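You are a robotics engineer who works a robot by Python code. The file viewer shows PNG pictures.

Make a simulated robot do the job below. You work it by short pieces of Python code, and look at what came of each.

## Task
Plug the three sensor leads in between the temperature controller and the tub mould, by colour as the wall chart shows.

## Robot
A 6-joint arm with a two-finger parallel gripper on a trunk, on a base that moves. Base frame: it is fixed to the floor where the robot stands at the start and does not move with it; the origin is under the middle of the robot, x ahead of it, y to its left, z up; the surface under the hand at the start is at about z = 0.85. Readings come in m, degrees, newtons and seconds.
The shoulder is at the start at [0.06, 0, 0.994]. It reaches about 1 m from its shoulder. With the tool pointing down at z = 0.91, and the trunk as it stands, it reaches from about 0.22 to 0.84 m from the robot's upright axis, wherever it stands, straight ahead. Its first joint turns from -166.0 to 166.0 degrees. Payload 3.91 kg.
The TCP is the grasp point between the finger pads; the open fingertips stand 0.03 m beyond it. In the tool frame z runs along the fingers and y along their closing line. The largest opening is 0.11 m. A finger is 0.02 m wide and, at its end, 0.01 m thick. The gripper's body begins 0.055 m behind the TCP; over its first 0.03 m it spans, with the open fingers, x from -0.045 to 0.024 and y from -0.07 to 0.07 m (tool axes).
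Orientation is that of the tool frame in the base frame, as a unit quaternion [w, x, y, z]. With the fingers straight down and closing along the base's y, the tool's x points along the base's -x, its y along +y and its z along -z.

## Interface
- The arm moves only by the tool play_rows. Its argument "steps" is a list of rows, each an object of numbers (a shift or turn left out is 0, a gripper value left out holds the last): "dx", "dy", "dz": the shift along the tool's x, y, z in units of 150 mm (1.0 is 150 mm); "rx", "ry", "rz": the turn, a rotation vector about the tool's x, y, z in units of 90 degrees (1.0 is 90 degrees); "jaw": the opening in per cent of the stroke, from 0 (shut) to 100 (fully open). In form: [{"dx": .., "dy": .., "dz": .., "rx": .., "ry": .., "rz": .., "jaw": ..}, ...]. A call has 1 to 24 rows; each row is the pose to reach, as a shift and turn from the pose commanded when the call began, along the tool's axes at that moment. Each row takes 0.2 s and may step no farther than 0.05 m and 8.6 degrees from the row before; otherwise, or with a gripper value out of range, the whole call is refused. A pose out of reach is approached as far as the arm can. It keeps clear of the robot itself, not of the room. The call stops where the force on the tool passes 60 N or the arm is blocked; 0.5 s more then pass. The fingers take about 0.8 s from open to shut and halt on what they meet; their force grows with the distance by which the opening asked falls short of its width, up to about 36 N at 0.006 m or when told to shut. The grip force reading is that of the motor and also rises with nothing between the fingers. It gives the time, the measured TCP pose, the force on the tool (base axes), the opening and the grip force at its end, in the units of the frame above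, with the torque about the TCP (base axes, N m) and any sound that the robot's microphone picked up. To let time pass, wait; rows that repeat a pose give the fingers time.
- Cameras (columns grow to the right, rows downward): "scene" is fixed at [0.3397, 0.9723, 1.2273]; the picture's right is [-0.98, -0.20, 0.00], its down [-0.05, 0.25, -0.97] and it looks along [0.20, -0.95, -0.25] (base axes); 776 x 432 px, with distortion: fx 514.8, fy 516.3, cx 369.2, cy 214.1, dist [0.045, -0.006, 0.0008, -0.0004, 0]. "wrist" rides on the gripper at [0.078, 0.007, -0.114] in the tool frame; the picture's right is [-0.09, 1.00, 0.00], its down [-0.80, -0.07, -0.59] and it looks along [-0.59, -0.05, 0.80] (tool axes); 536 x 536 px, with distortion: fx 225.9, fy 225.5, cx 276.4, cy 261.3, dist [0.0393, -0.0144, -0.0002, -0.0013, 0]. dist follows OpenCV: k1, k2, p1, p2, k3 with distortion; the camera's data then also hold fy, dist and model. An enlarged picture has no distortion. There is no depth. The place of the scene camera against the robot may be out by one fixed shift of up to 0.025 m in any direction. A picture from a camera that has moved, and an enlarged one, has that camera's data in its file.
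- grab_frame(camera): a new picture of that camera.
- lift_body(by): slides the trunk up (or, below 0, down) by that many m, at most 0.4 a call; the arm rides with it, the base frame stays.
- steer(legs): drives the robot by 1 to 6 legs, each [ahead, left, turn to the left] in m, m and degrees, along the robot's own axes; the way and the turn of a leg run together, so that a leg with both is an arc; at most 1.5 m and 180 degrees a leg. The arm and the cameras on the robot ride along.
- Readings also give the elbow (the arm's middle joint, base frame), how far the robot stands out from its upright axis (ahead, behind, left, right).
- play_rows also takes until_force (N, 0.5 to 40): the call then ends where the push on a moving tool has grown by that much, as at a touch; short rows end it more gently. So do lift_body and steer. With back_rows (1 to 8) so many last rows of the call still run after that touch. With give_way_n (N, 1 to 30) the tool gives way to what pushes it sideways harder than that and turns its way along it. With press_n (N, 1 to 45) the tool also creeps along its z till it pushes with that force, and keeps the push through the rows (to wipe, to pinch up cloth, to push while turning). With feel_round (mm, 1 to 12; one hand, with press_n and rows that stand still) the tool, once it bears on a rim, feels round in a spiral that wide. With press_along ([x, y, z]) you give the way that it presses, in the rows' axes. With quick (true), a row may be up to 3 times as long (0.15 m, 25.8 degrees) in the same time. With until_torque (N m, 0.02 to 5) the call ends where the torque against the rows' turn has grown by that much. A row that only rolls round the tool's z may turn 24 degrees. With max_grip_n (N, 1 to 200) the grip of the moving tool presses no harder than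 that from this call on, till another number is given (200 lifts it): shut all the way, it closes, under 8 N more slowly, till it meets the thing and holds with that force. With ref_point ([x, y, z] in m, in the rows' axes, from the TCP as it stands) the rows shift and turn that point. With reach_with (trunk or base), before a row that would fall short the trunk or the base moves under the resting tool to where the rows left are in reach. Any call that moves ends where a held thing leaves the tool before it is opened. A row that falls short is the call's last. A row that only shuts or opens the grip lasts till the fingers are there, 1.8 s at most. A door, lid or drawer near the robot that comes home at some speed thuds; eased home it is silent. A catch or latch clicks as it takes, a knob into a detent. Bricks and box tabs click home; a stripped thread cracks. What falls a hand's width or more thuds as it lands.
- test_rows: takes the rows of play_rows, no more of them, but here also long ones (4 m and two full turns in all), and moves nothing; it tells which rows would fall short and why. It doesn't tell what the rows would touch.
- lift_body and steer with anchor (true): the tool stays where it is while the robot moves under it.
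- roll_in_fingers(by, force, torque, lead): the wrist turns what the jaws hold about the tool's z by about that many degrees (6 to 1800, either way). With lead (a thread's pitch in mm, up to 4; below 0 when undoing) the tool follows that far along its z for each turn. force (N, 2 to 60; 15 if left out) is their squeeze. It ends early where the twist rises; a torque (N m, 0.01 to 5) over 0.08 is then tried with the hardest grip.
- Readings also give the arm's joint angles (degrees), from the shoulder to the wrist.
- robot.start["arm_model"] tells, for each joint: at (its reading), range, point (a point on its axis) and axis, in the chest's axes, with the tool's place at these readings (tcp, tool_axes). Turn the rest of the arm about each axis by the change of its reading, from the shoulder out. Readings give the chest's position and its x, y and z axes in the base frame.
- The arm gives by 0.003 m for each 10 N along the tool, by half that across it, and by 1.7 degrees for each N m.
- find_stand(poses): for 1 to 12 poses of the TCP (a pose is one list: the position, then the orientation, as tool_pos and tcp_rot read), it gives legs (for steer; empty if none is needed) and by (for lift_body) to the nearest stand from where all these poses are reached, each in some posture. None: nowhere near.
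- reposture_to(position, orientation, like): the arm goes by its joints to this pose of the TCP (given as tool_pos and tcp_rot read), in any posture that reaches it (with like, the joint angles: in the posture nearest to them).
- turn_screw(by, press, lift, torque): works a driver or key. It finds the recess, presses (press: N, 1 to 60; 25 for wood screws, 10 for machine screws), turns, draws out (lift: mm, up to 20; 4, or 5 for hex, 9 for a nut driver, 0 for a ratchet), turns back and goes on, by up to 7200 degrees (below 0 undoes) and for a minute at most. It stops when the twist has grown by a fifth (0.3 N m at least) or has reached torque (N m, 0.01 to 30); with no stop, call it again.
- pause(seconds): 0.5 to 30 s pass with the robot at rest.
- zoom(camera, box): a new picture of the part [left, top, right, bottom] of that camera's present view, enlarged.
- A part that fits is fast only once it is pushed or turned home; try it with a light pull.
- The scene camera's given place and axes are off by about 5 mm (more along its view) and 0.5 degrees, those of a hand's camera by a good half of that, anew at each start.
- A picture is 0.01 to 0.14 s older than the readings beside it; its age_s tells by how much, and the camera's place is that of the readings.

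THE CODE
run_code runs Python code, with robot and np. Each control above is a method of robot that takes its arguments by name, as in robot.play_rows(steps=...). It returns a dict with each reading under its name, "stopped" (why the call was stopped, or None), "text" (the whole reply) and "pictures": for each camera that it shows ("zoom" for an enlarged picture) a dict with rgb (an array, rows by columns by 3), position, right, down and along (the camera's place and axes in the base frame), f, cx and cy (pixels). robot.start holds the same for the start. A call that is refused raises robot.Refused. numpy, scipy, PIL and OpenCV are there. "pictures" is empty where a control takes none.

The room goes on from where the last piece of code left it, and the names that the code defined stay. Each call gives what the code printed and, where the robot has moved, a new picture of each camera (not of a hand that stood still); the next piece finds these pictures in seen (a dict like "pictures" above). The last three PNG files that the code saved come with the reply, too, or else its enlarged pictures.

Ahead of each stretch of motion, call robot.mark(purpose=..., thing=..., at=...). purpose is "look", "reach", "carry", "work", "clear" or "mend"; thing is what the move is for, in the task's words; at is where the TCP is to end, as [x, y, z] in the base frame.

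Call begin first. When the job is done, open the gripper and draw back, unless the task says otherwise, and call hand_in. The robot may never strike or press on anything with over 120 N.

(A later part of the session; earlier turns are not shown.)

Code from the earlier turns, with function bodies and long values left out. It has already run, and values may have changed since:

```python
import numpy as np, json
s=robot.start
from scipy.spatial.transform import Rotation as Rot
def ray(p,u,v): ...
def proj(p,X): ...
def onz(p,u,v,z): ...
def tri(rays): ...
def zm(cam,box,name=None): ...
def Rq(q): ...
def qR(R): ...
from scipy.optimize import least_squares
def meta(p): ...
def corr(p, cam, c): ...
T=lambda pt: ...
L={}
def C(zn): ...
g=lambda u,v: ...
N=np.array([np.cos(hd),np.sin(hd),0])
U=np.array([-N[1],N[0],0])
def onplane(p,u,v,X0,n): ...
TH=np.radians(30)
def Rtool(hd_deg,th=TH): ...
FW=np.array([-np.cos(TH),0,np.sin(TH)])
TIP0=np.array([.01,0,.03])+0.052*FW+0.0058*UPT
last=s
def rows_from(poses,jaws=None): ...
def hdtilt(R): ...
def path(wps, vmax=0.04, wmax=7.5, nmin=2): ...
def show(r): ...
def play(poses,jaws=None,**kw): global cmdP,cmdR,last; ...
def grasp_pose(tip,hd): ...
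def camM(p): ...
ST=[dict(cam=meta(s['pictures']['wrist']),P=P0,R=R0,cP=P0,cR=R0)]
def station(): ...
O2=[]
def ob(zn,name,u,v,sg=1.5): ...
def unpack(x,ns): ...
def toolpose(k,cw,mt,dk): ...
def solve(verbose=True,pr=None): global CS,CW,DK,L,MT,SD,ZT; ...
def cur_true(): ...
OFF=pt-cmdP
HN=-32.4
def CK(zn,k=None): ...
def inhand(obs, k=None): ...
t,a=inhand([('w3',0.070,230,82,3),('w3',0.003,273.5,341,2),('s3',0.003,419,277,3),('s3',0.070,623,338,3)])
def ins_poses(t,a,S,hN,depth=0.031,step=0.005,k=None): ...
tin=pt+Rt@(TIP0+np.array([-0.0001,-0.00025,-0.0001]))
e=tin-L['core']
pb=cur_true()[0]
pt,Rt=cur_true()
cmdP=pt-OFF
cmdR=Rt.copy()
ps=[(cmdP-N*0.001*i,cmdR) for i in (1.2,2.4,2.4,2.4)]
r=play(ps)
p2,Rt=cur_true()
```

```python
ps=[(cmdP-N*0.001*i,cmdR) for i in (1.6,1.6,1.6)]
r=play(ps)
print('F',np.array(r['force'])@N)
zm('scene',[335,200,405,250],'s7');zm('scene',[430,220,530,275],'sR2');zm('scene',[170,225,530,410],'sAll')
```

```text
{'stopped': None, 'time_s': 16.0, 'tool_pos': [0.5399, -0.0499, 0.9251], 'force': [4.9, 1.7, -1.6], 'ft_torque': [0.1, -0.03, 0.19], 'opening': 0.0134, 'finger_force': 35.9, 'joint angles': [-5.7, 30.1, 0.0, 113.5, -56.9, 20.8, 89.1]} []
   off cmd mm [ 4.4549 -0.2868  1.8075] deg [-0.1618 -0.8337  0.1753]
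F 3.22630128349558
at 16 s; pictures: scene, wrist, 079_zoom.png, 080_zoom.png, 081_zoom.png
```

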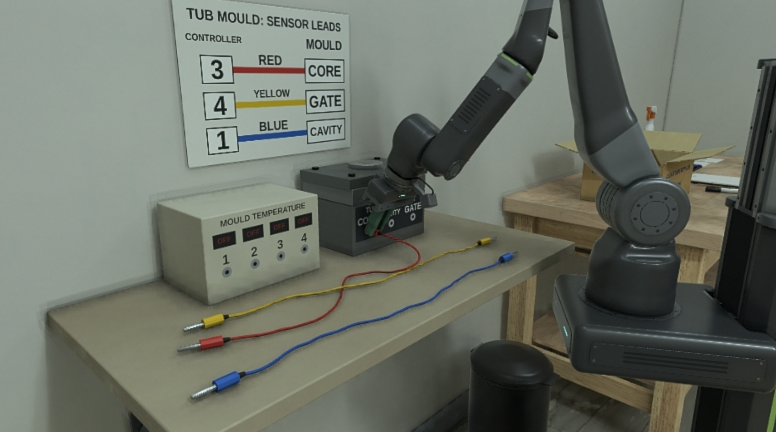

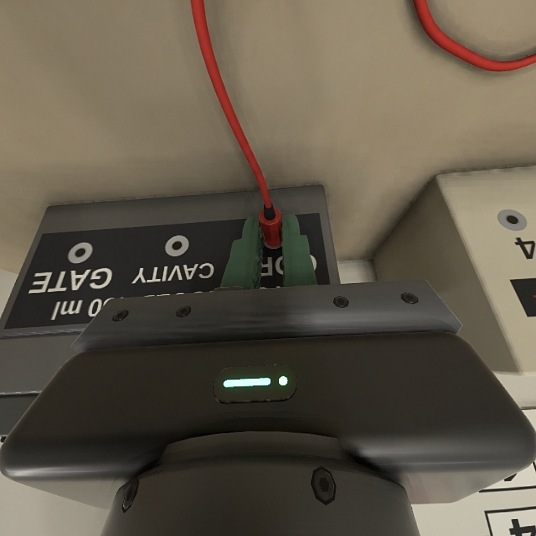

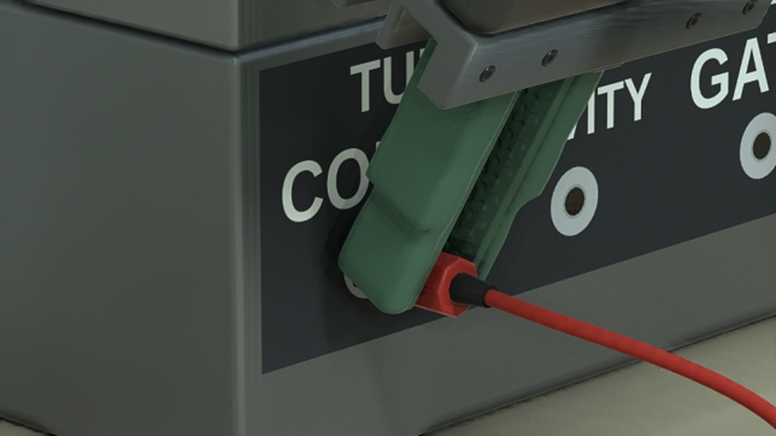

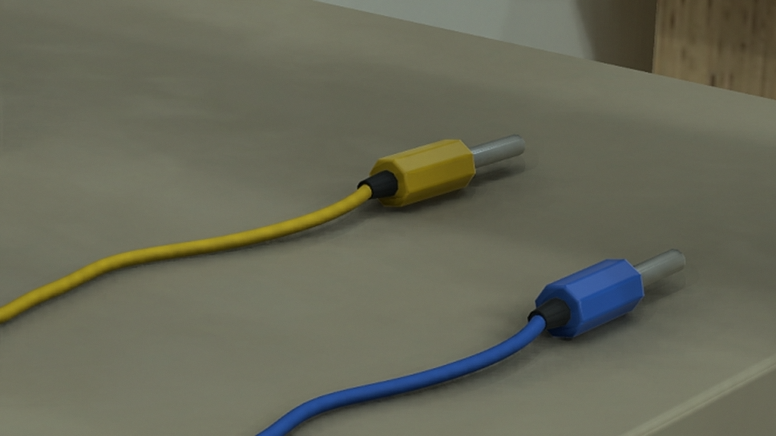

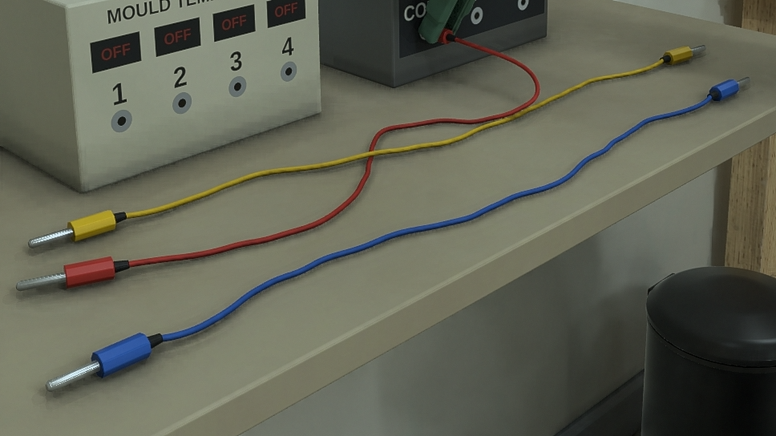

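```python
def play(poses,jaws=None,**kw):
    global cmdP,cmdR,last
    r=robot.play_rows(steps=rows_from(poses,jaws),**kw);last=r
    if r['stopped']:
        print(r['stopped'])
        pt=(cur_true()[0]+np.array(r['tool_pos']))/2-OFF
        pts=[(cmdP,cmdR)]+list(poses);best=None
        for (a_,Ra),(b_,Rb) in zip(pts[:-1],pts[1:]):
            d=b_-a_;u=np.clip((pt-a_)@d/max(d@d,1e-12),0,1);q=a_+u*d
            if best is None or np.linalg.norm(q-pt)<best[0]:best=(np.linalg.norm(q-pt),q,Rb)
        cmdP,cmdR=best[1].copy(),best[2].copy()
    else: cmdP,cmdR=poses[-1][0].copy(),poses[-1][1].copy()
    show(r);print('   off cmd mm',(np.array(r['tool_pos'])-cmdP)*1e3,'deg',np.degrees(Rot.from_matrix(cmdR.T@Rq(r['tcp_rot'])).as_rotvec()),'F.N',round(np.array(r['force'])@N,1))
    return r
# restore the commanded pose: on the line of the insertion
keep=cmdP.copy();cmdP,cmdR=ST[3]['cP'].copy(),ST[3]['cR'].copy()
lp,n=ins_poses(t,a,L['core'],-32.4,k=3)
cmdR=lp[-1][1];cmdP=lp[-1][0]+n*((keep-lp[-1][0])@n);print((cmdP-keep)*1e3)
d=L['Yr_tip']-L['Yr_boot'];hg=np.degrees(np.arctan2(d[1],d[0]))
gp,gR=grasp_pose([*L['Yr_tip'][:2],0.8568],hg);gp=gp-OFF;pre=gp+[0,0,0.04]
robot.mark(purpose='clear',thing='red plug in CORE',at=[float(v) for v in cmdP-0.025*N+[0,0,0.04]])
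r=play([(cmdP,cmdR)],[32])
up=cmdP-0.025*N+[0,0,0.04]
ps=path([(up,HN,TH),((up+pre)/2+[0,0,0.025],(HN+hg)/2,TH),(pre,hg,TH)],vmax=0.035,wmax=7.5)
print(len(ps),hg,[round(max((p+R@np.array([x,y,-.055]))@N for x in(-.045,.024) for y in(-.056,.056)),3) for p,R in ps])
robot.mark(purpose='reach',thing='yellow sensor lead, plug at the mould end',at=[float(v) for v in gp])
r=play(ps,[32]*len(ps))
k=station();zm('wrist',[215,135,335,275],'w8');zm('scene',[440,195,530,265],'s8');zm('scene',[335,200,405,250],'s8c')
for n_ in('Yr_tip','Yr_boot'):print(n_,proj(C('w8'),L[n_]))
```

```text
[0.4128 0.6505 1.161 ]
{'stopped': None, 'time_s': 17.2, 'tool_pos': [0.5398, -0.0501, 0.9256], 'force': [0.2, -0.2, 0.7], 'ft_torque': [0.03, 0.01, -0.01], 'opening': 0.0354, 'finger_force': 0.1, 'joint angles': [-5.7, 30.1, 0.0, 113.2, -55.9, 21.0, 88.1]} []
   off cmd mm [ 3.9421 -1.1373  1.1465] deg [-0.4306 -0.1406  0.0992] F.N 0.3
17 -130.20830185056562 [np.float64(0.483), np.float64(0.464), np.float64(0.454), np.float64(0.453), np.float64(0.455), np.float64(0.457), np.float64(0.458), np.float64(0.458), np.float64(0.457), np.float64(0.453), np.float64(0.449), np.float64(0.444), np.float64(0.438), np.float64(0.431), np.float64(0.423), np.float64(0.423), np.float64(0.422)]
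{'stopped': None, 'time_s': 21.0, 'tool_pos': [0.3283, -0.1594, 0.9205], 'force': [-0.2, -0.2, 0.5], 'ft_torque': [0.02, -0.01, 0.01], 'opening': 0.0354, 'finger_force': 0.0, 'joint angles': [3.9, 25.9, 0.0, 118.4, -28.3, 57.8, 146.7]} []
   off cmd mm [ 2.2471 -1.3755 -0.2839] deg [0.0066 0.1919 0.3723] F.N -0.1
Yr_tip [[259.7883 327.2253]]
Yr_boot [[221.2557 100.1734]]
at 21 s; pictures: scene, wrist, 086_zoom.png, 087_zoom.png, 088_zoom.png
```

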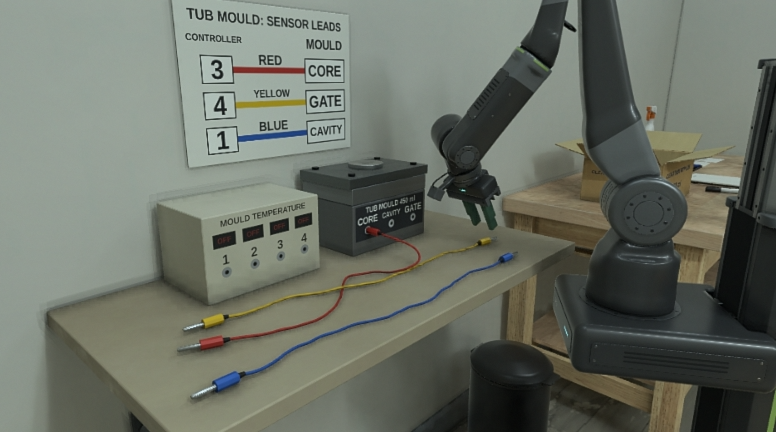

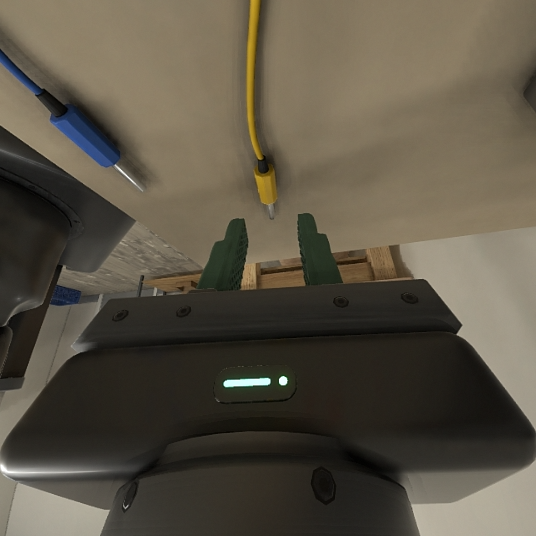

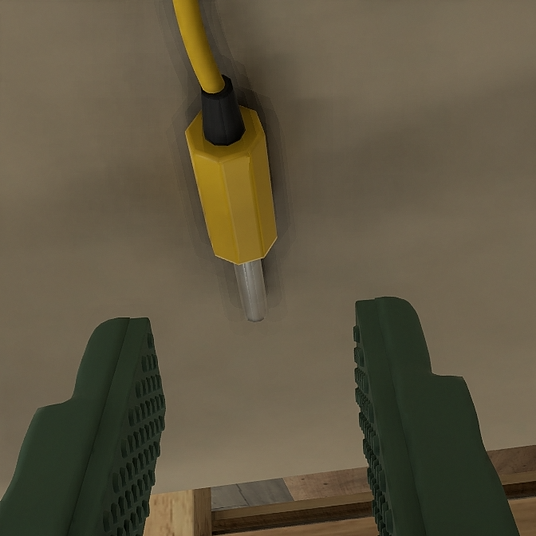

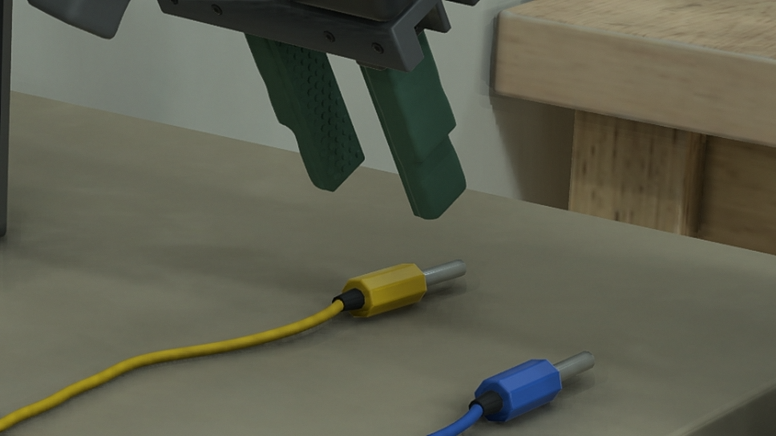

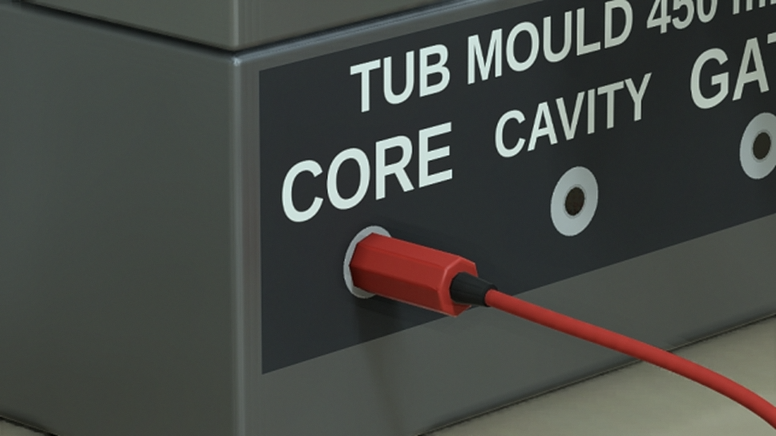

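```python
import inspect
ob('w8','Yr_boot',216,85,2);ob('w8','Yr_tip',255,318,3)
ob('s8','Yr_boot',338,303,3);ob('s8','Yr_tip',464,266,3)
ob('s8',(.01,.0177,.03),332,194,3);ob('s8',(-.01,.0177,.03),365,158,3);ob('s8',(.01,-.0277,.03),435,223,4);ob('s8',(-.01,-.0277,.03),467,187,4)
def refit(k=None,sp=0.001):
    # pose error of one station only, landmarks and cameras fixed
    global DK
    k=len(ST)-1 if k is None else k
    if len(DK)<len(ST): DK=np.vstack([DK,np.zeros((len(ST)-len(DK),6))])
    oo=[o for o in O2 if o[7]==k]
    def f(d):
        p,R=toolpose(k,CW,MT,d);res=[]
        for m,cam,n,u,v,sg,zn,_ in oo:
            X=L[n] if isinstance(n,str) else p+R@n
            res+=list((proj(corr(m,cam,CS if cam=='s' else CW+d),X)[0]-(u,v))/sg)
        return np.r_[res,d[:3]/sp,d[3:]/0.0015,(p-ST[k]['P'])/0.0012]
    r=least_squares(f,np.zeros(6),x_scale=0.001);DK[k]=r.x
    p,R=toolpose(k,CW,MT,DK[k])
    print('dk',r.x*1e3,'res',np.round(r.fun[:-9],1),'\n true-cmd',(p-ST[k]['cP'])*1e3,np.degrees(Rot.from_matrix(ST[k]['cR'].T@R).as_rotvec()))
    return p,R
p,R=refit()
solve(pr=('Yr_tip','Yr_boot','gate','cav'))
p,R=toolpose(k,CW,MT,DK[k])
```

```text
dk [ 0.8774  1.9392  0.7371 -0.7897  0.3912 -0.0901] res [-0.2  0.6  0.3  0.  -0.2  0.6  0.1  0.4  0.3 -0.2  0.5  0.3 -0.5  0.
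 -0.   0.1] 
 true-cmd [ 1.6157 -0.4296 -0.1979] [-0.0072  0.1945  0.4237]
cost 23.9 scene [ 0.009  -0.0086 -0.0115 -0.0056  0.0008  0.0006] wrist [ 0.003  -0.      0.0007 -0.0042 -0.0009 -0.0018] mount [-0.0008  0.0026  0.0005 -0.0038 -0.0008 -0.0007] table 0.8499 0.007 0.0008
Yr_boot [ 0.3341 -0.1463  0.8568] [0.0006 0.0006 0.0008]
Yr_tip [ 0.2885 -0.2     0.857 ] [0.0007 0.0009 0.0008]
cav [ 0.5225 -0.1281  0.8989] [0.0005 0.0007 0.0007]
gate [ 0.4822 -0.1916  0.8989] [0.0005 0.0007 0.0007]
st 2 tool [ 0.3763 -0.1647  0.8827] -read [ 0.4304 -0.3857  0.6742] -cmd [-0.1178  1.1825 -0.13  ] [ 0.1025 -0.0183  0.1288]
st 3 tool [ 0.5032 -0.0277  0.9236] -read [-1.4895 -0.4454  0.5867] -cmd [0.1958 1.2822 0.1379] [-0.0596  0.1552  0.1741]
st 4 tool [ 0.328  -0.1582  0.9203] -read [-0.2948  1.2309 -0.2418] -cmd [ 1.9523 -0.1446 -0.5257] [-0.0032  0.1972  0.4082]
at 21 s; pictures: none, as the robot has not moved
```

```python
OFF=p-cmdP
d=L['Yr_tip']-L['Yr_boot'];hg=np.degrees(np.arctan2(d[1],d[0]))
def go_grasp(tip,hg,thing,jaw=32,zt=0.8573):
    gp,gR=grasp_pose([tip[0],tip[1],zt],hg);gp=gp-OFF
    robot.mark(purpose='reach',thing=thing,at=[float(v) for v in gp])
    ps=path([(gp,hg,TH)],vmax=0.02)
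    r=play(ps,[jaw]*len(ps))
    if not r['stopped'] and np.linalg.norm(r['force'])<4:
        r=play([(cmdP,cmdR)],[0])
    return r
r=go_grasp(L['Yr_tip'],hg,'yellow sensor lead, plug at the mould end')
zm('wrist',[225,190,325,290],'w9');zm('scene',[450,210,520,260],'s9')
```

```text
{'stopped': None, 'time_s': 22.1, 'tool_pos': [0.326, -0.1558, 0.8831], 'force': [-0.5, -0.8, 0.6], 'ft_torque': [0.05, -0.01, 0.02], 'opening': 0.0354, 'finger_force': 0.0, 'joint angles': [3.7, 31.4, 0.0, 120.7, -31.1, 51.0, 151.5]} []
   off cmd mm [ 1.6609 -0.4251  0.0936] deg [-0.0294  0.0917  0.2164] F.N 0.0
{'stopped': None, 'time_s': 22.9, 'tool_pos': [0.327, -0.1548, 0.882], 'force': [0.0, 0.3, 0.8], 'ft_torque': [0.01, 0.02, -0.01], 'opening': 0.0136, 'finger_force': 35.6, 'joint angles': [3.6, 31.5, 0.0, 120.7, -31.0, 51.1, 151.6]} []
   off cmd mm [ 2.6609  0.5749 -1.0064] deg [-0.0688  0.0773  0.0695] F.N -0.2
at 23 s; pictures: scene, wrist, 092_zoom.png, 093_zoom.png
```

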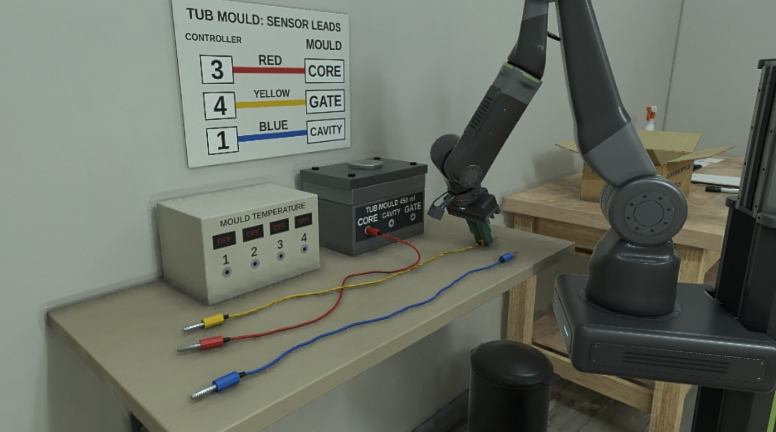

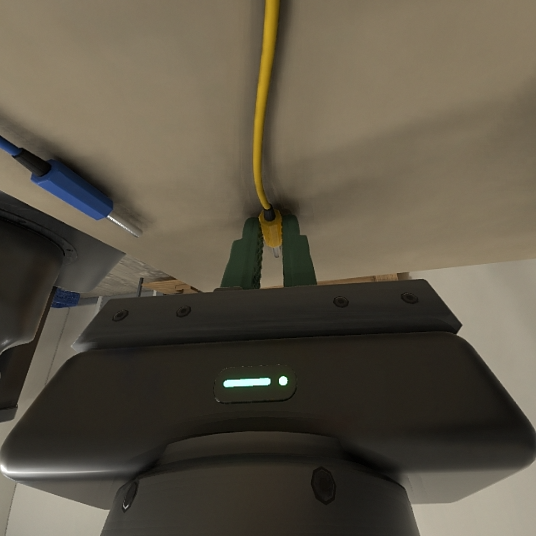

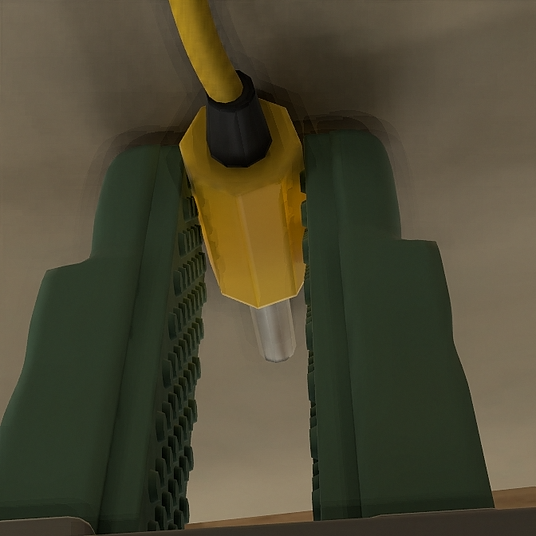

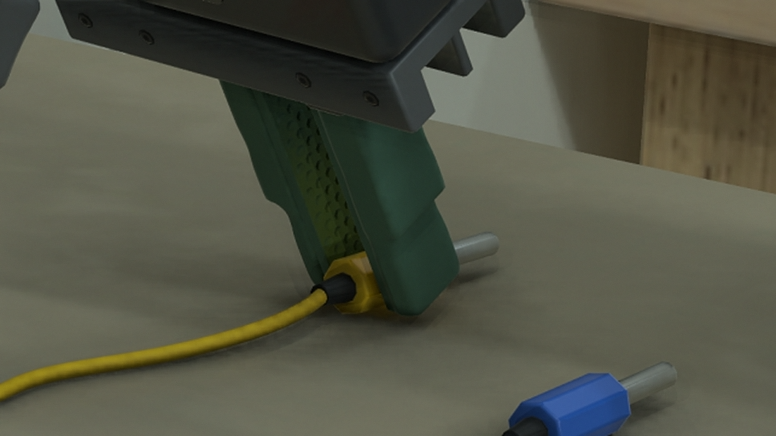

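```python
def carry(S,thing,mids,hN=-32.4):
    tp,tR=grasp_pose(S-0.012*N,hN);tp=tp-OFF
    ps=path(mids(tp)+[(tp,hN,TH)],vmax=0.035,wmax=7.2)
    tn=[(p+R@TIP0)@N for p,R in ps];bn=[max((p+R@np.array([x,y,-.055]))@N for x in(-.045,.024) for y in(-.056,.056)) for p,R in ps]
    print(len(ps),'max tip N',round(max(tn),3),'max body N',round(max(bn),3))
    assert max(tn)<0.502 and max(bn)<0.503
    robot.mark(purpose='carry',thing=thing,at=[float(v) for v in tp])
    return play(ps)
r=carry(L['gate'],'yellow sensor lead to the GATE socket of the mould',lambda tp:[(cmdP+[0,0,0.04]+0.008*U+0.005*N,hg+8,TH),(tp-0.022*N-0.002*U+[0,0,0.005],HN-12,TH)])
k=station()
zm('wrist',[225,190,325,290],'w10');zm('scene',[385,190,455,240],'s10');zm('wrist',[320,205,460,300],'w10g')
```

```text
16 max tip N 0.496 max body N 0.449
{'stopped': None, 'time_s': 26.5, 'tool_pos': [0.4227, -0.1531, 0.9243], 'force': [0.3, 0.5, -0.1], 'ft_torque': [0.02, -0.01, 0.0], 'opening': 0.0135, 'finger_force': 35.9, 'joint angles': [23.2, 21.3, 0.0, 130.3, -106.3, 4.7, 114.4]} []
   off cmd mm [ 1.817   0.6369 -0.321 ] deg [-0.1313  0.0051  0.0797] F.N -0.0
at 27 s; pictures: scene, wrist, 097_zoom.png, 098_zoom.png, 099_zoom.png
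```

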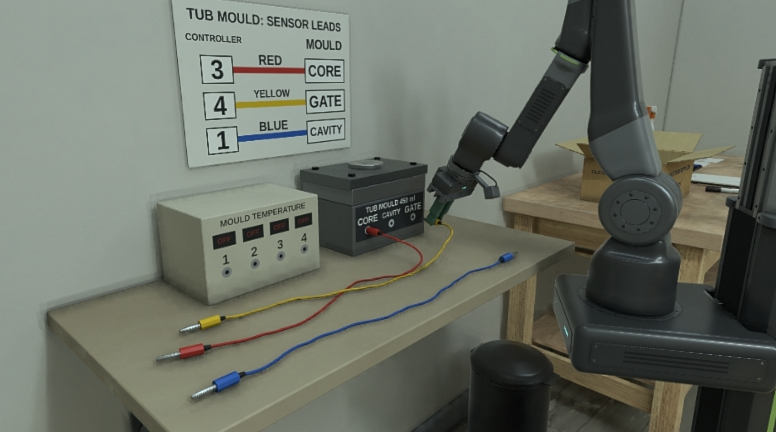

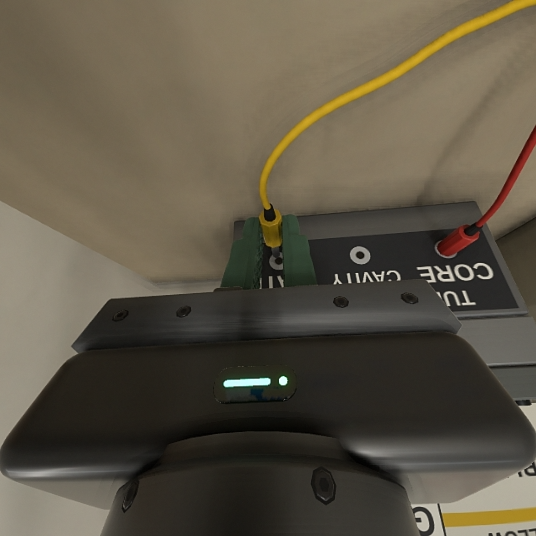

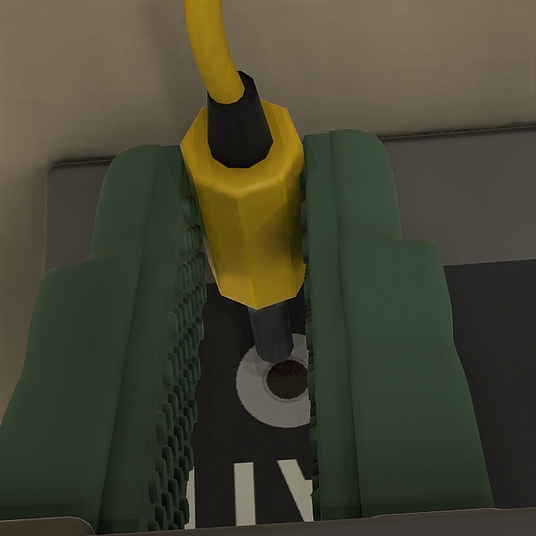

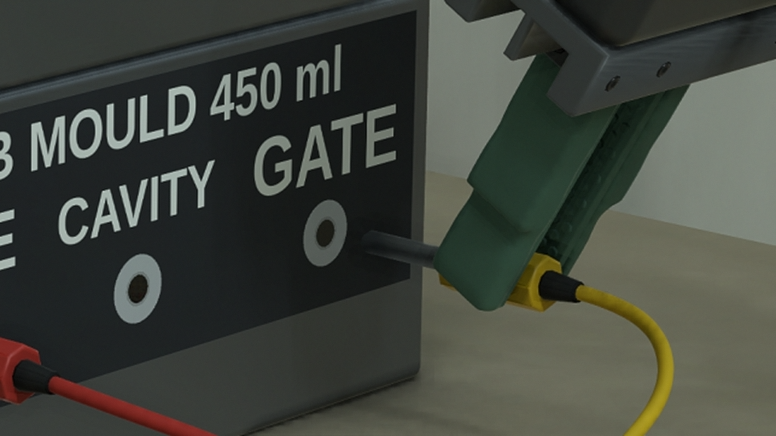

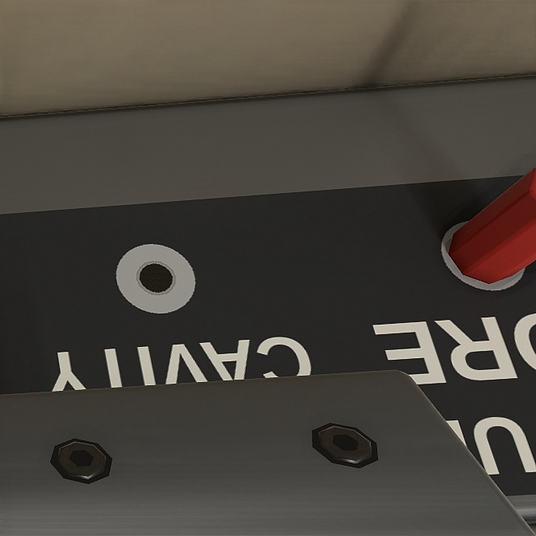

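```python
ob('w10','gate',286.5,379,1.5);ob('w10g','cav',155.5,277.5,1);ob('s10','gate',325,233,1.5)
p,R=refit()
t,a=inhand([('w10',0.070,230,86,3),('w10',0.003,273.5,344,2),('s10',0.003,374,243,3),('s10',0.070,579,291,3)])
e=L['gate']-t;print('socket - tip (N,U,z) mm',e@N*1e3,e@U*1e3,e[2]*1e3)
AM=s['arm_model']
def fk(q):
    p=np.array(AM['tcp']);R=np.array(AM['tool_axes']).T
    for j in range(6,-1,-1):
        ax=np.array(AM['axis'][j])
        if not ax.any(): continue
        Q=Rot.from_rotvec(ax/np.linalg.norm(ax)*np.radians(q[j]-AM['at'][j])).as_matrix();o=np.array(AM['point'][j])
        p=o+Q@(p-o);R=Q@R
    return p+[0,0,0.9941],R
def ik(p,R,q0):
    idx=[0,1,3,4,5,6]
    def f(x):
        q=np.zeros(7);q[idx]=x;a,B=fk(q);return np.r_[(a-p)*1e3,Rot.from_matrix(R.T@B).as_rotvec()*300]
    r=least_squares(f,np.array(q0)[idx]);q=np.zeros(7);q[idx]=r.x;return q
q=last['joint angles'];print(fk(q)[0],last['tool_pos'])
ps,n=ins_poses(t,a,L['gate'],-32.4,depth=0.04)
for pp,RR in ps:
    q=ik(pp+OFF,RR,q);print(np.round(q,1))
print(robot.test_rows(steps=rows_from(ps))['text'])
```

```text
dk [ 0.0418  0.1616 -0.1039 -0.0264 -0.079  -0.0384] res [-0.3  0.   0.1 -0.1  0.2 -0.4] 
 true-cmd [ 0.9596 -0.0524 -0.7349] [-0.0654  0.0085  0.1234]
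in hand mm [-0.3803 -0.397  -0.5001] pitch,yaw [-0.5782 -0.1407] res [-0.   0.3  0.3 -0.4 -0.  -0.6  0.2  0.5]
heading -32.61603300748664 elev 0.5693048878980883
socket - tip (N,U,z) mm 12.812468846850253 0.8760884913064289 -0.4044273631567119
[ 0.4216 -0.1529  0.9249] [0.4227, -0.1531, 0.9243]
[ 20.5  22.1   0.  129.3 -92.8   5.7 103. ]
[ 20.   22.5   0.  128.6 -89.7   5.9 100.3]
[ 19.6  22.9   0.  127.9 -86.6   6.2  97.6]
[ 19.1  23.4   0.  127.1 -83.4   6.4  94.8]
[ 18.7  23.8   0.  126.3 -80.2   6.7  92. ]
[ 18.2  24.2   0.  125.5 -76.9   7.   89.1]
[ 17.8  24.7   0.  124.6 -73.7   7.3  86.2]
[ 17.4  25.1   0.  123.8 -70.5   7.6  83.3]
[ 17.1  25.5   0.  122.9 -67.3   8.   80.4]
[ 16.7  25.9   0.  121.9 -64.3   8.4  77.6]
[ 16.5  26.3   0.  121.  -61.3   8.7  74.8]
every row is in reach
at 27 s; pictures: scene, wrist
```

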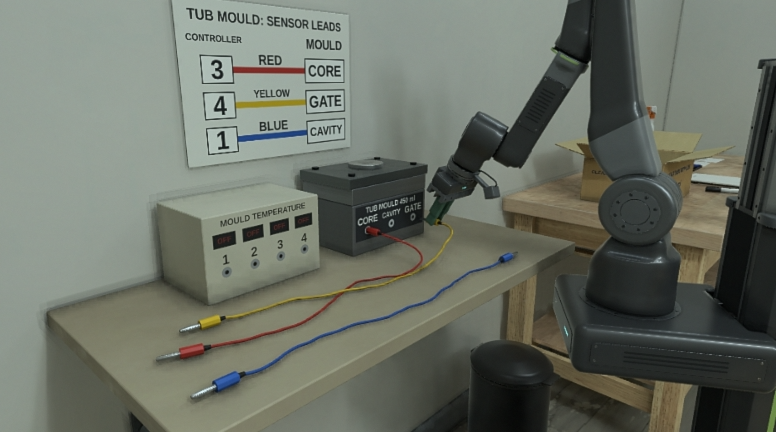

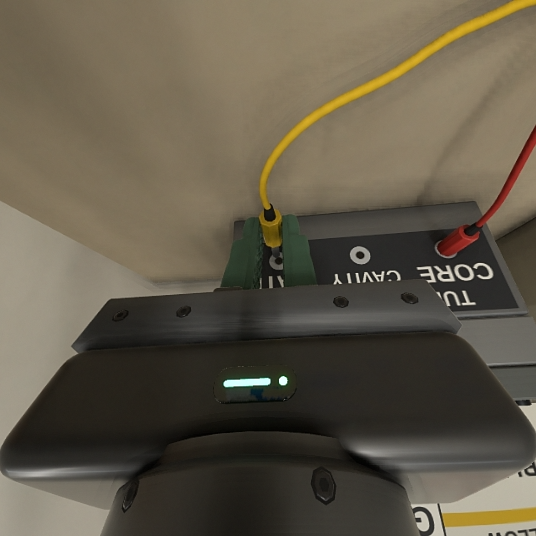

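```python
def insert(t,a,S,hN,thing,uf=17,depth=0.0385):
    global OFF
    k=len(ST)-1
    n=np.array([np.cos(np.radians(hN)),np.sin(np.radians(hN)),0])
    dR=Rot.align_vectors([n],[a])[0].as_matrix()
    p,R=toolpose(k,CW,MT,DK[k]);OFF=p-cmdP
    gap=(S-t)@n
    ds=[-gap*0.68,-gap*0.35,-0.0005,0.004,0.009,0.014,0.019,0.024,0.028,0.0315,0.034,0.0365,depth]
    ps=[(S+n*d+dR@(p-t)-OFF,dR@cmdR) for d in ds]
    robot.mark(purpose='work',thing=thing,at=[float(v) for v in ps[-1][0]-n*(depth-0.03)])
    r=play(ps,until_force=uf)
    p2=(cur_true()[0]+np.array(r['tool_pos']))/2
    print('depth mm',((p2-p)@n-gap)*1e3)
    return r
r=insert(t,a,L['gate'],-32.4,'push the yellow plug home in GATE')
zm('wrist',[225,190,325,290],'w11');zm('scene',[385,190,455,240],'s11')
```

```text
stopped in row 13: the force on the tool changed by as much as was asked; the commanded pose now lies on the row's line, as far along as the tool got
{'stopped': "stopped in row 13: the force on the tool changed by as much as was asked; the commanded pose now lies on the row's line, as far along as the tool got", 'time_s': 29.9, 'tool_pos': [0.4603, -0.177, 0.9248], 'force': [-5.0, 3.3, 3.0], 'ft_torque': [0.05, 0.0, -0.01], 'opening': 0.0135, 'finger_force': 36.1, 'joint angles': [16.3, 25.2, 0.0, 122.6, -63.4, 8.6, 76.9]} [('heard', 'snap')]
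   off cmd mm [1.5309 0.0028 0.0043] deg [ 0.0913  0.2124 -0.1711] F.N -6.0
depth mm 31.642338744474934
at 30 s; pictures: scene, wrist, 106_zoom.png, 107_zoom.png
```

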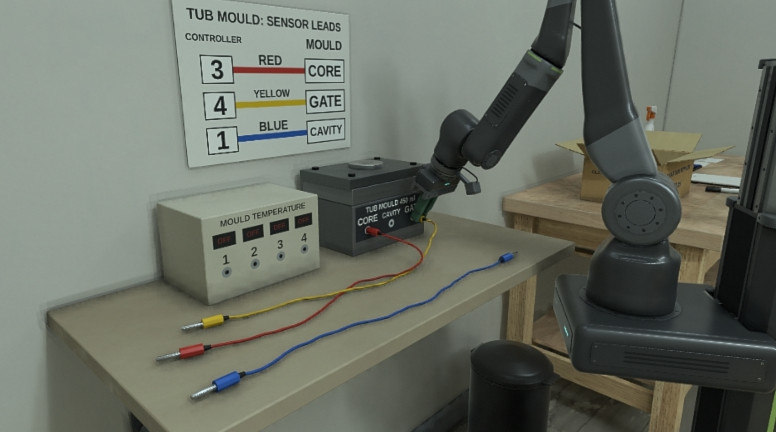

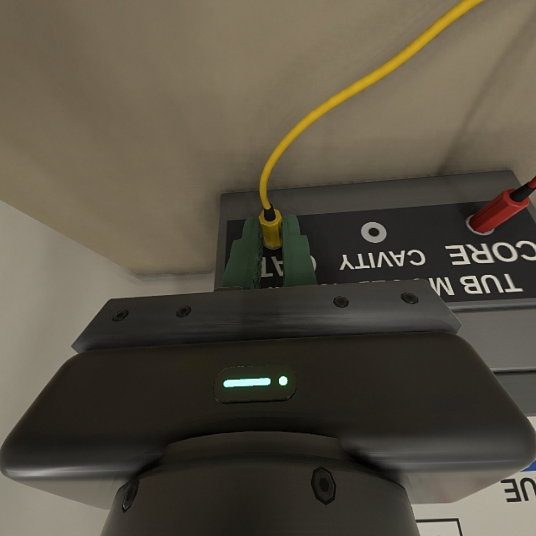

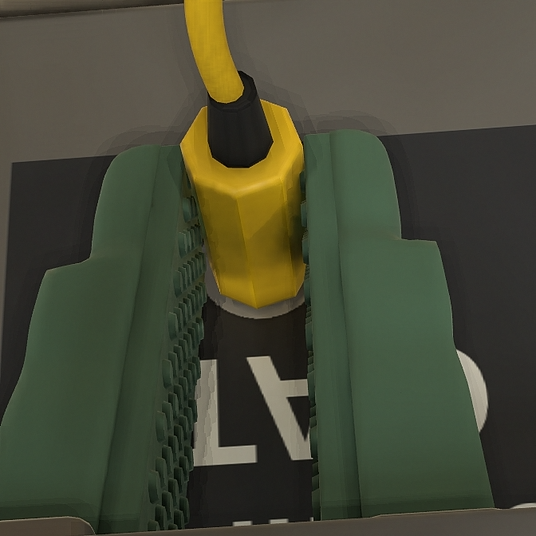

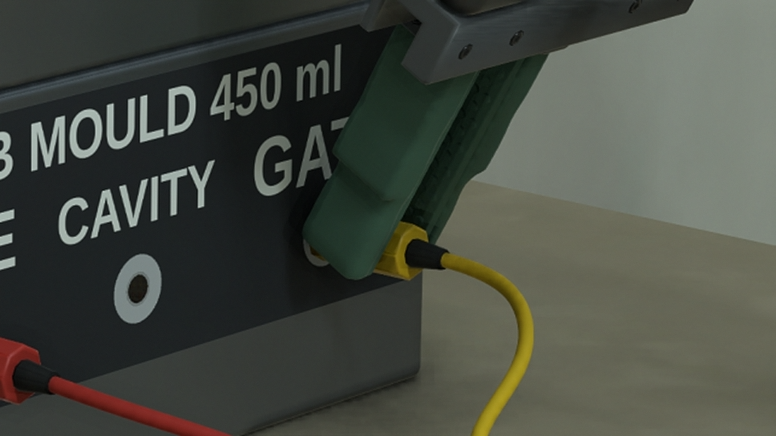

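```python
sc=corr(s['pictures']['scene'],'s',CS)
for uv in((48,313),(150,431),(575,243),(225,425),(400,332)):
    X=onz(sc,*uv,0.85);print(uv,round(X@N,3),round(X@U,3))
def pull(thing,dmm=4.2):
    ps=[(cmdP-N*0.001*i,cmdR) for i in (dmm/2,dmm,dmm,dmm)]
    robot.mark(purpose='work',thing=thing,at=[float(v) for v in ps[-1][0]])
    r=play(ps);return np.array(r['force'])@N
F=pull('light pull to check the yellow plug in GATE')
def leave_to(tip,hg,thing_from,thing_to,mids=None,h=0.04):
    gp,gR=grasp_pose([tip[0],tip[1],0.8573],hg);gp=gp-OFF;pre=gp+[0,0,h]
    up=cmdP-0.025*N+[0,0,0.04]
    h0=hdtilt(cmdR)[0]
    m=mids(up,pre) if mids else [((up+pre)/2+[0,0,0.02],(h0+hg)/2,TH)]
    ps=path([(up,h0,TH)]+m+[(pre,hg,TH)],vmax=0.04,wmax=7.5)
    print(len(ps),hg,[float(round(max((p+R@np.array([x,y,-.055]))@N for x in(-.045,.024) for y in(-.056,.056)),3)) for p,R in ps])
    assert len(ps)<=24
    robot.mark(purpose='clear',thing=thing_from,at=[float(v) for v in up])
    play([(cmdP,cmdR)],[32])
    robot.mark(purpose='reach',thing=thing_to,at=[float(v) for v in gp])
    return play(ps,[32]*len(ps))
if F>1.5:
    d=L['Br_tip']-L['Br_boot'];hg=np.degrees(np.arctan2(d[1],d[0]))
    r=leave_to(L['Br_tip'],hg,'yellow plug in GATE','blue sensor lead, plug at the mould end')
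    k=station();zm('wrist',[215,135,335,275],'w12');zm('scene',[460,205,550,275],'s12');zm('scene',[355,195,445,255],'s12c')
    for n_ in('Br_tip','Br_boot'):print(n_,proj(C('w12'),L[n_]))
```

```text
(48, 313) 0.674 0.806
(150, 431) 0.277 0.819
(575, 243) 0.217 -0.123
(225, 425) 0.228 0.76
(400, 332) 0.227 0.471
{'stopped': None, 'time_s': 30.9, 'tool_pos': [0.4603, -0.177, 0.9248], 'force': [3.4, -1.8, -2.2], 'ft_torque': [0.0, -0.01, -0.02], 'opening': 0.0135, 'finger_force': 35.4, 'joint angles': [16.5, 25.0, 0.0, 123.0, -64.9, 8.4, 78.3]} []
   off cmd mm [ 5.0771 -2.2476  0.0043] deg [-0.0739  0.1285 -0.2416] F.N 3.8
16 -123.68923815284836 [0.482, 0.457, 0.44, 0.434, 0.429, 0.425, 0.42, 0.413, 0.403, 0.392, 0.38, 0.367, 0.354, 0.339, 0.329, 0.325]
{'stopped': None, 'time_s': 32.5, 'tool_pos': [0.4604, -0.1769, 0.9249], 'force': [0.4, 0.3, 0.3], 'ft_torque': [0.02, 0.02, -0.05], 'opening': 0.0356, 'finger_force': 0.1, 'joint angles': [16.2, 25.1, 0.0, 122.7, -63.5, 8.7, 77.1]} []
   off cmd mm [ 5.1771 -2.1476  0.1043] deg [ 0.0913  0.2124 -0.1711] F.N 0.2
{'stopped': None, 'time_s': 36.0, 'tool_pos': [0.282, -0.0563, 0.9227], 'force': [0.3, -0.6, -0.1], 'ft_torque': [0.0, 0.03, 0.01], 'opening': 0.0356, 'finger_force': 0.0, 'joint angles': [-18.2, 19.4, 0.0, 126.9, -20.6, 59.7, 156.9]} []
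   off cmd mm [ 0.961   0.2101 -0.5157] deg [0.1136 0.1862 0.2331] F.N 0.6
Br_tip [[266.4478 312.4609]]
Br_boot [[229.5405  72.0863]]
at 36 s; pictures: scene, wrist, 113_zoom.png, 114_zoom.png, 115_zoom.png
```

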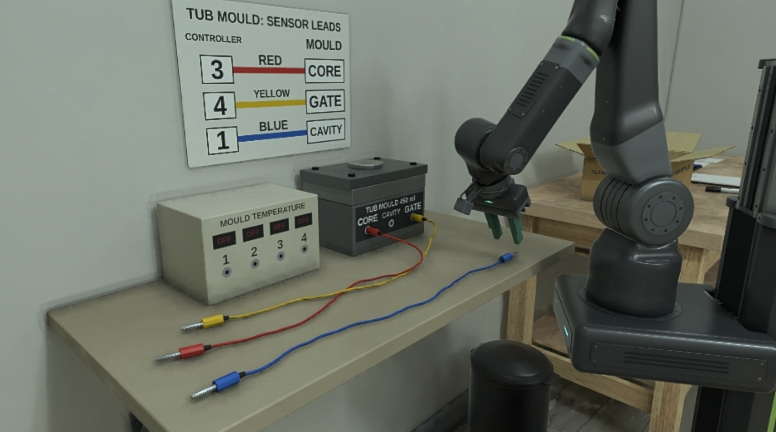

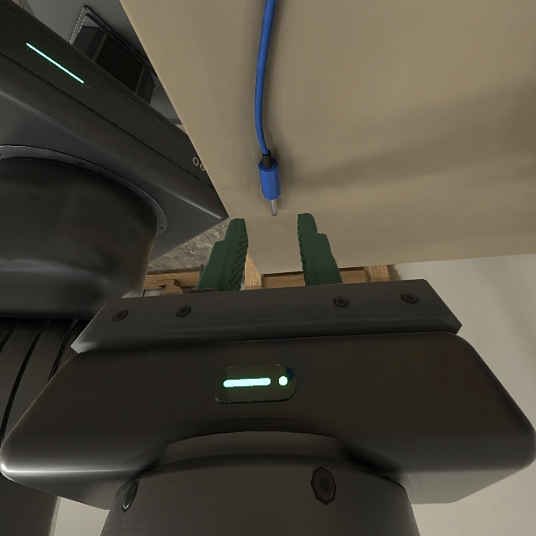

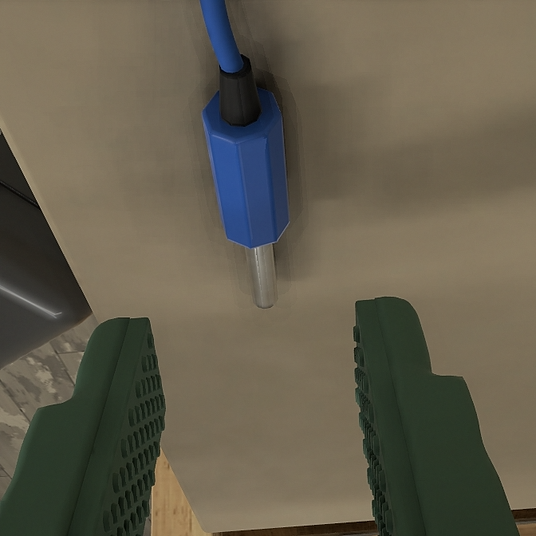

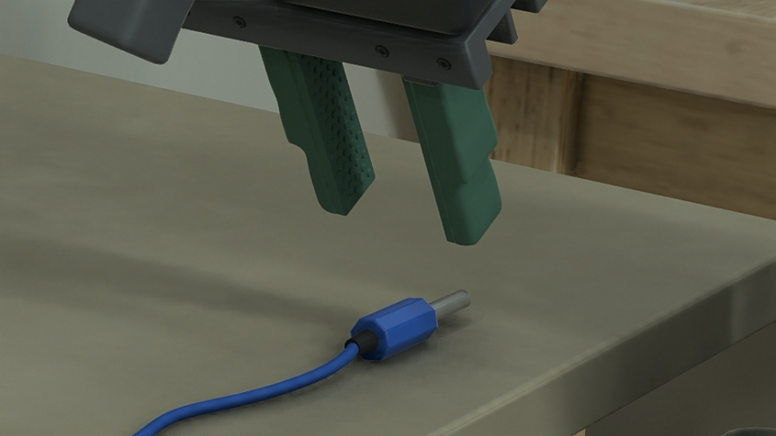

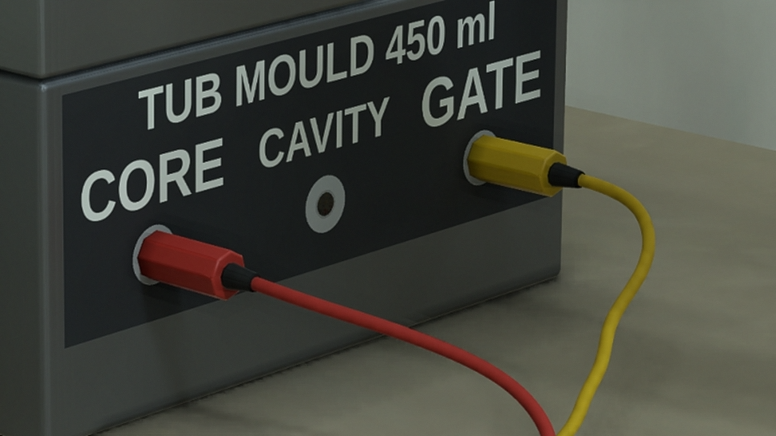

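```python
ob('w12','Br_boot',235,66,2);ob('w12','Br_tip',264.5,304,3)
ob('s12','Br_boot',353,348,3);ob('s12','Br_tip',468,296,3)
ob('s12',(.01,.0178,.03),346,217,3);ob('s12',(-.01,.0178,.03),376,178,3);ob('s12',(.01,-.0278,.03),474,248,4);ob('s12',(-.01,-.0278,.03),502,209,4)
solve(pr=('Br_tip','Br_boot','cav'))
p,R=toolpose(k,CW,MT,DK[k]);OFF=p-cmdP
d=L['Br_tip']-L['Br_boot'];hg=np.degrees(np.arctan2(d[1],d[0]));print(hg,np.linalg.norm(d),OFF)
assert np.linalg.norm(OFF)<0.004
ax=d/np.linalg.norm(d);tip=(L['Br_tip']+L['Br_boot'])/2+0.0352*ax
r=go_grasp(tip,hg,'blue sensor lead, plug at the mould end')
zm('wrist',[225,190,325,290],'w13');zm('scene',[470,225,540,275],'s13')
```

```text
cost 27.7 scene [ 0.011  -0.0088 -0.0133 -0.004   0.0025  0.0019] wrist [ 0.003   0.0001  0.0008 -0.0048 -0.0011 -0.0012] mount [-0.0008  0.0026  0.0004 -0.004  -0.0014 -0.0001] table 0.85 0.007 0.0007
Br_boot [ 0.2903 -0.0449  0.857 ] [0.0006 0.0007 0.0007]
Br_tip [ 0.2503 -0.1028  0.8571] [0.0007 0.0013 0.0007]
cav [ 0.5226 -0.1282  0.8991] [0.0005 0.0005 0.0006]
st 4 tool [ 0.3281 -0.1582  0.9202] -read [-0.2112  1.231  -0.3083] -cmd [ 2.0359 -0.1445 -0.5921] [-0.0152  0.1801  0.3971]
st 5 tool [ 0.422  -0.1538  0.9239] -read [-0.6902 -0.6636 -0.396 ] -cmd [ 1.1268 -0.0267 -0.717 ] [-0.0941 -0.0138  0.1016]
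st 6 tool [ 0.2821 -0.0569  0.9231] -read [ 0.1278 -0.5712  0.3715] -cmd [ 1.0888 -0.3611 -0.1442] [0.1329 0.3076 0.2676]
-124.64742580704076 0.07030792648015234 [ 0.0011 -0.0004 -0.0001]
{'stopped': None, 'time_s': 37.2, 'tool_pos': [0.2822, -0.0545, 0.8829], 'force': [-0.2, 0.3, 0.1], 'ft_torque': [0.01, 0.01, -0.02], 'opening': 0.0356, 'finger_force': 0.1, 'joint angles': [-18.2, 27.1, 0.0, 128.8, -22.9, 50.9, 161.3]} []
   off cmd mm [-0.1989 -0.0502  0.275 ] deg [-0.0707  0.0267 -0.3058] F.N -0.3
{'stopped': None, 'time_s': 38.0, 'tool_pos': [0.2838, -0.054, 0.8827], 'force': [-0.1, -1.1, -1.2], 'ft_torque': [-0.01, 0.01, 0.01], 'opening': 0.0135, 'finger_force': 35.4, 'joint angles': [-18.2, 27.0, 0.0, 128.7, -22.8, 51.1, 161.2]} []
   off cmd mm [1.4011 0.4498 0.075 ] deg [-0.0707  0.0267 -0.3058] F.N 0.5
at 38 s; pictures: scene, wrist, 119_zoom.png, 120_zoom.png
```

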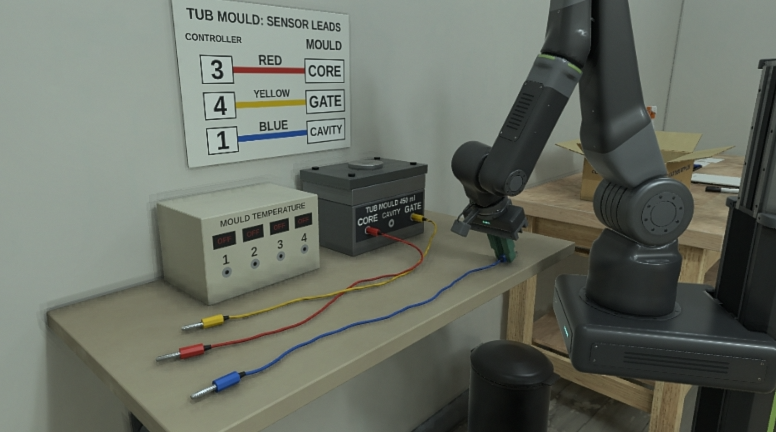

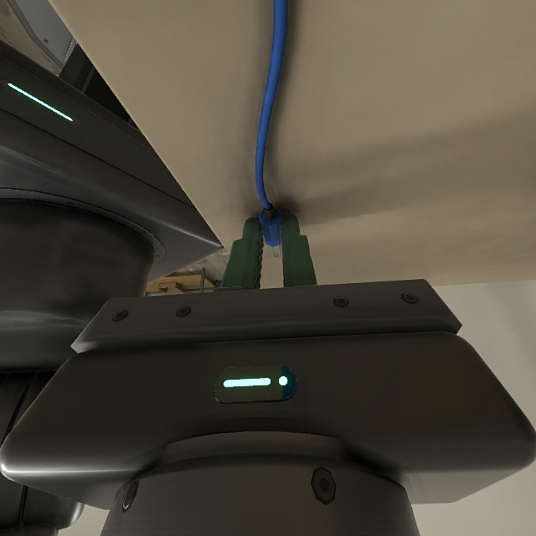

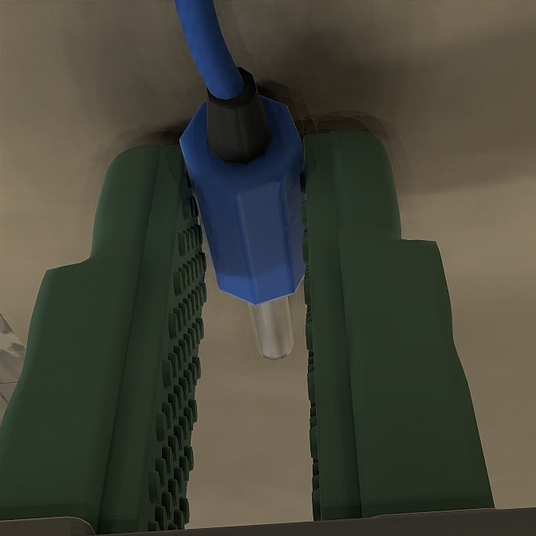

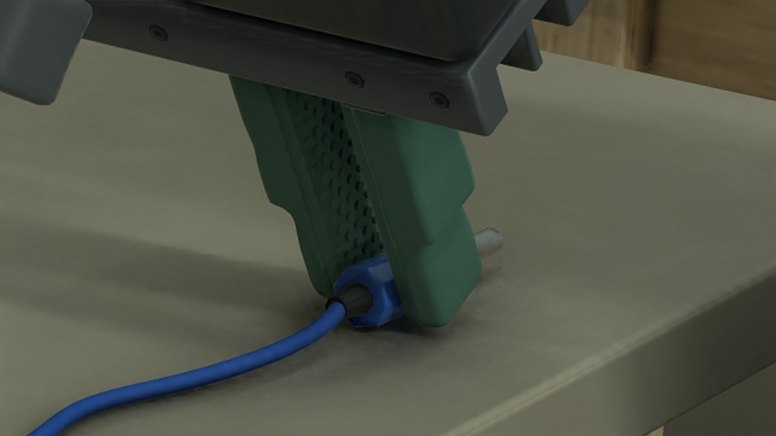

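```python
r=carry(L['cav'],'blue sensor lead to the CAVITY socket of the mould',lambda tp:[(cmdP+[0,0,0.045]+0.008*U+0.012*N,hg+10,TH),(tp-0.04*N-0.002*U+[0,0,0.012],HN-10,TH)])
k=station()
zm('wrist',[225,190,325,290],'w14');zm('scene',[362,195,432,245],'s14');zm('wrist',[150,170,410,300],'w14g')
```

```text
15 max tip N 0.497 max body N 0.45
{'stopped': None, 'time_s': 41.5, 'tool_pos': [0.4635, -0.0904, 0.9257], 'force': [0.1, 0.1, 0.2], 'ft_torque': [0.0, 0.0, 0.02], 'opening': 0.0136, 'finger_force': 36.2, 'joint angles': [3.7, 23.6, 0.0, 126.2, -76.2, 14.1, 101.4]} []
   off cmd mm [ 1.4034 -0.3006  1.2676] deg [0.0651 0.195  0.141 ] F.N 0.0
at 41 s; pictures: scene, wrist, 124_zoom.png, 125_zoom.png, 126_zoom.png
```

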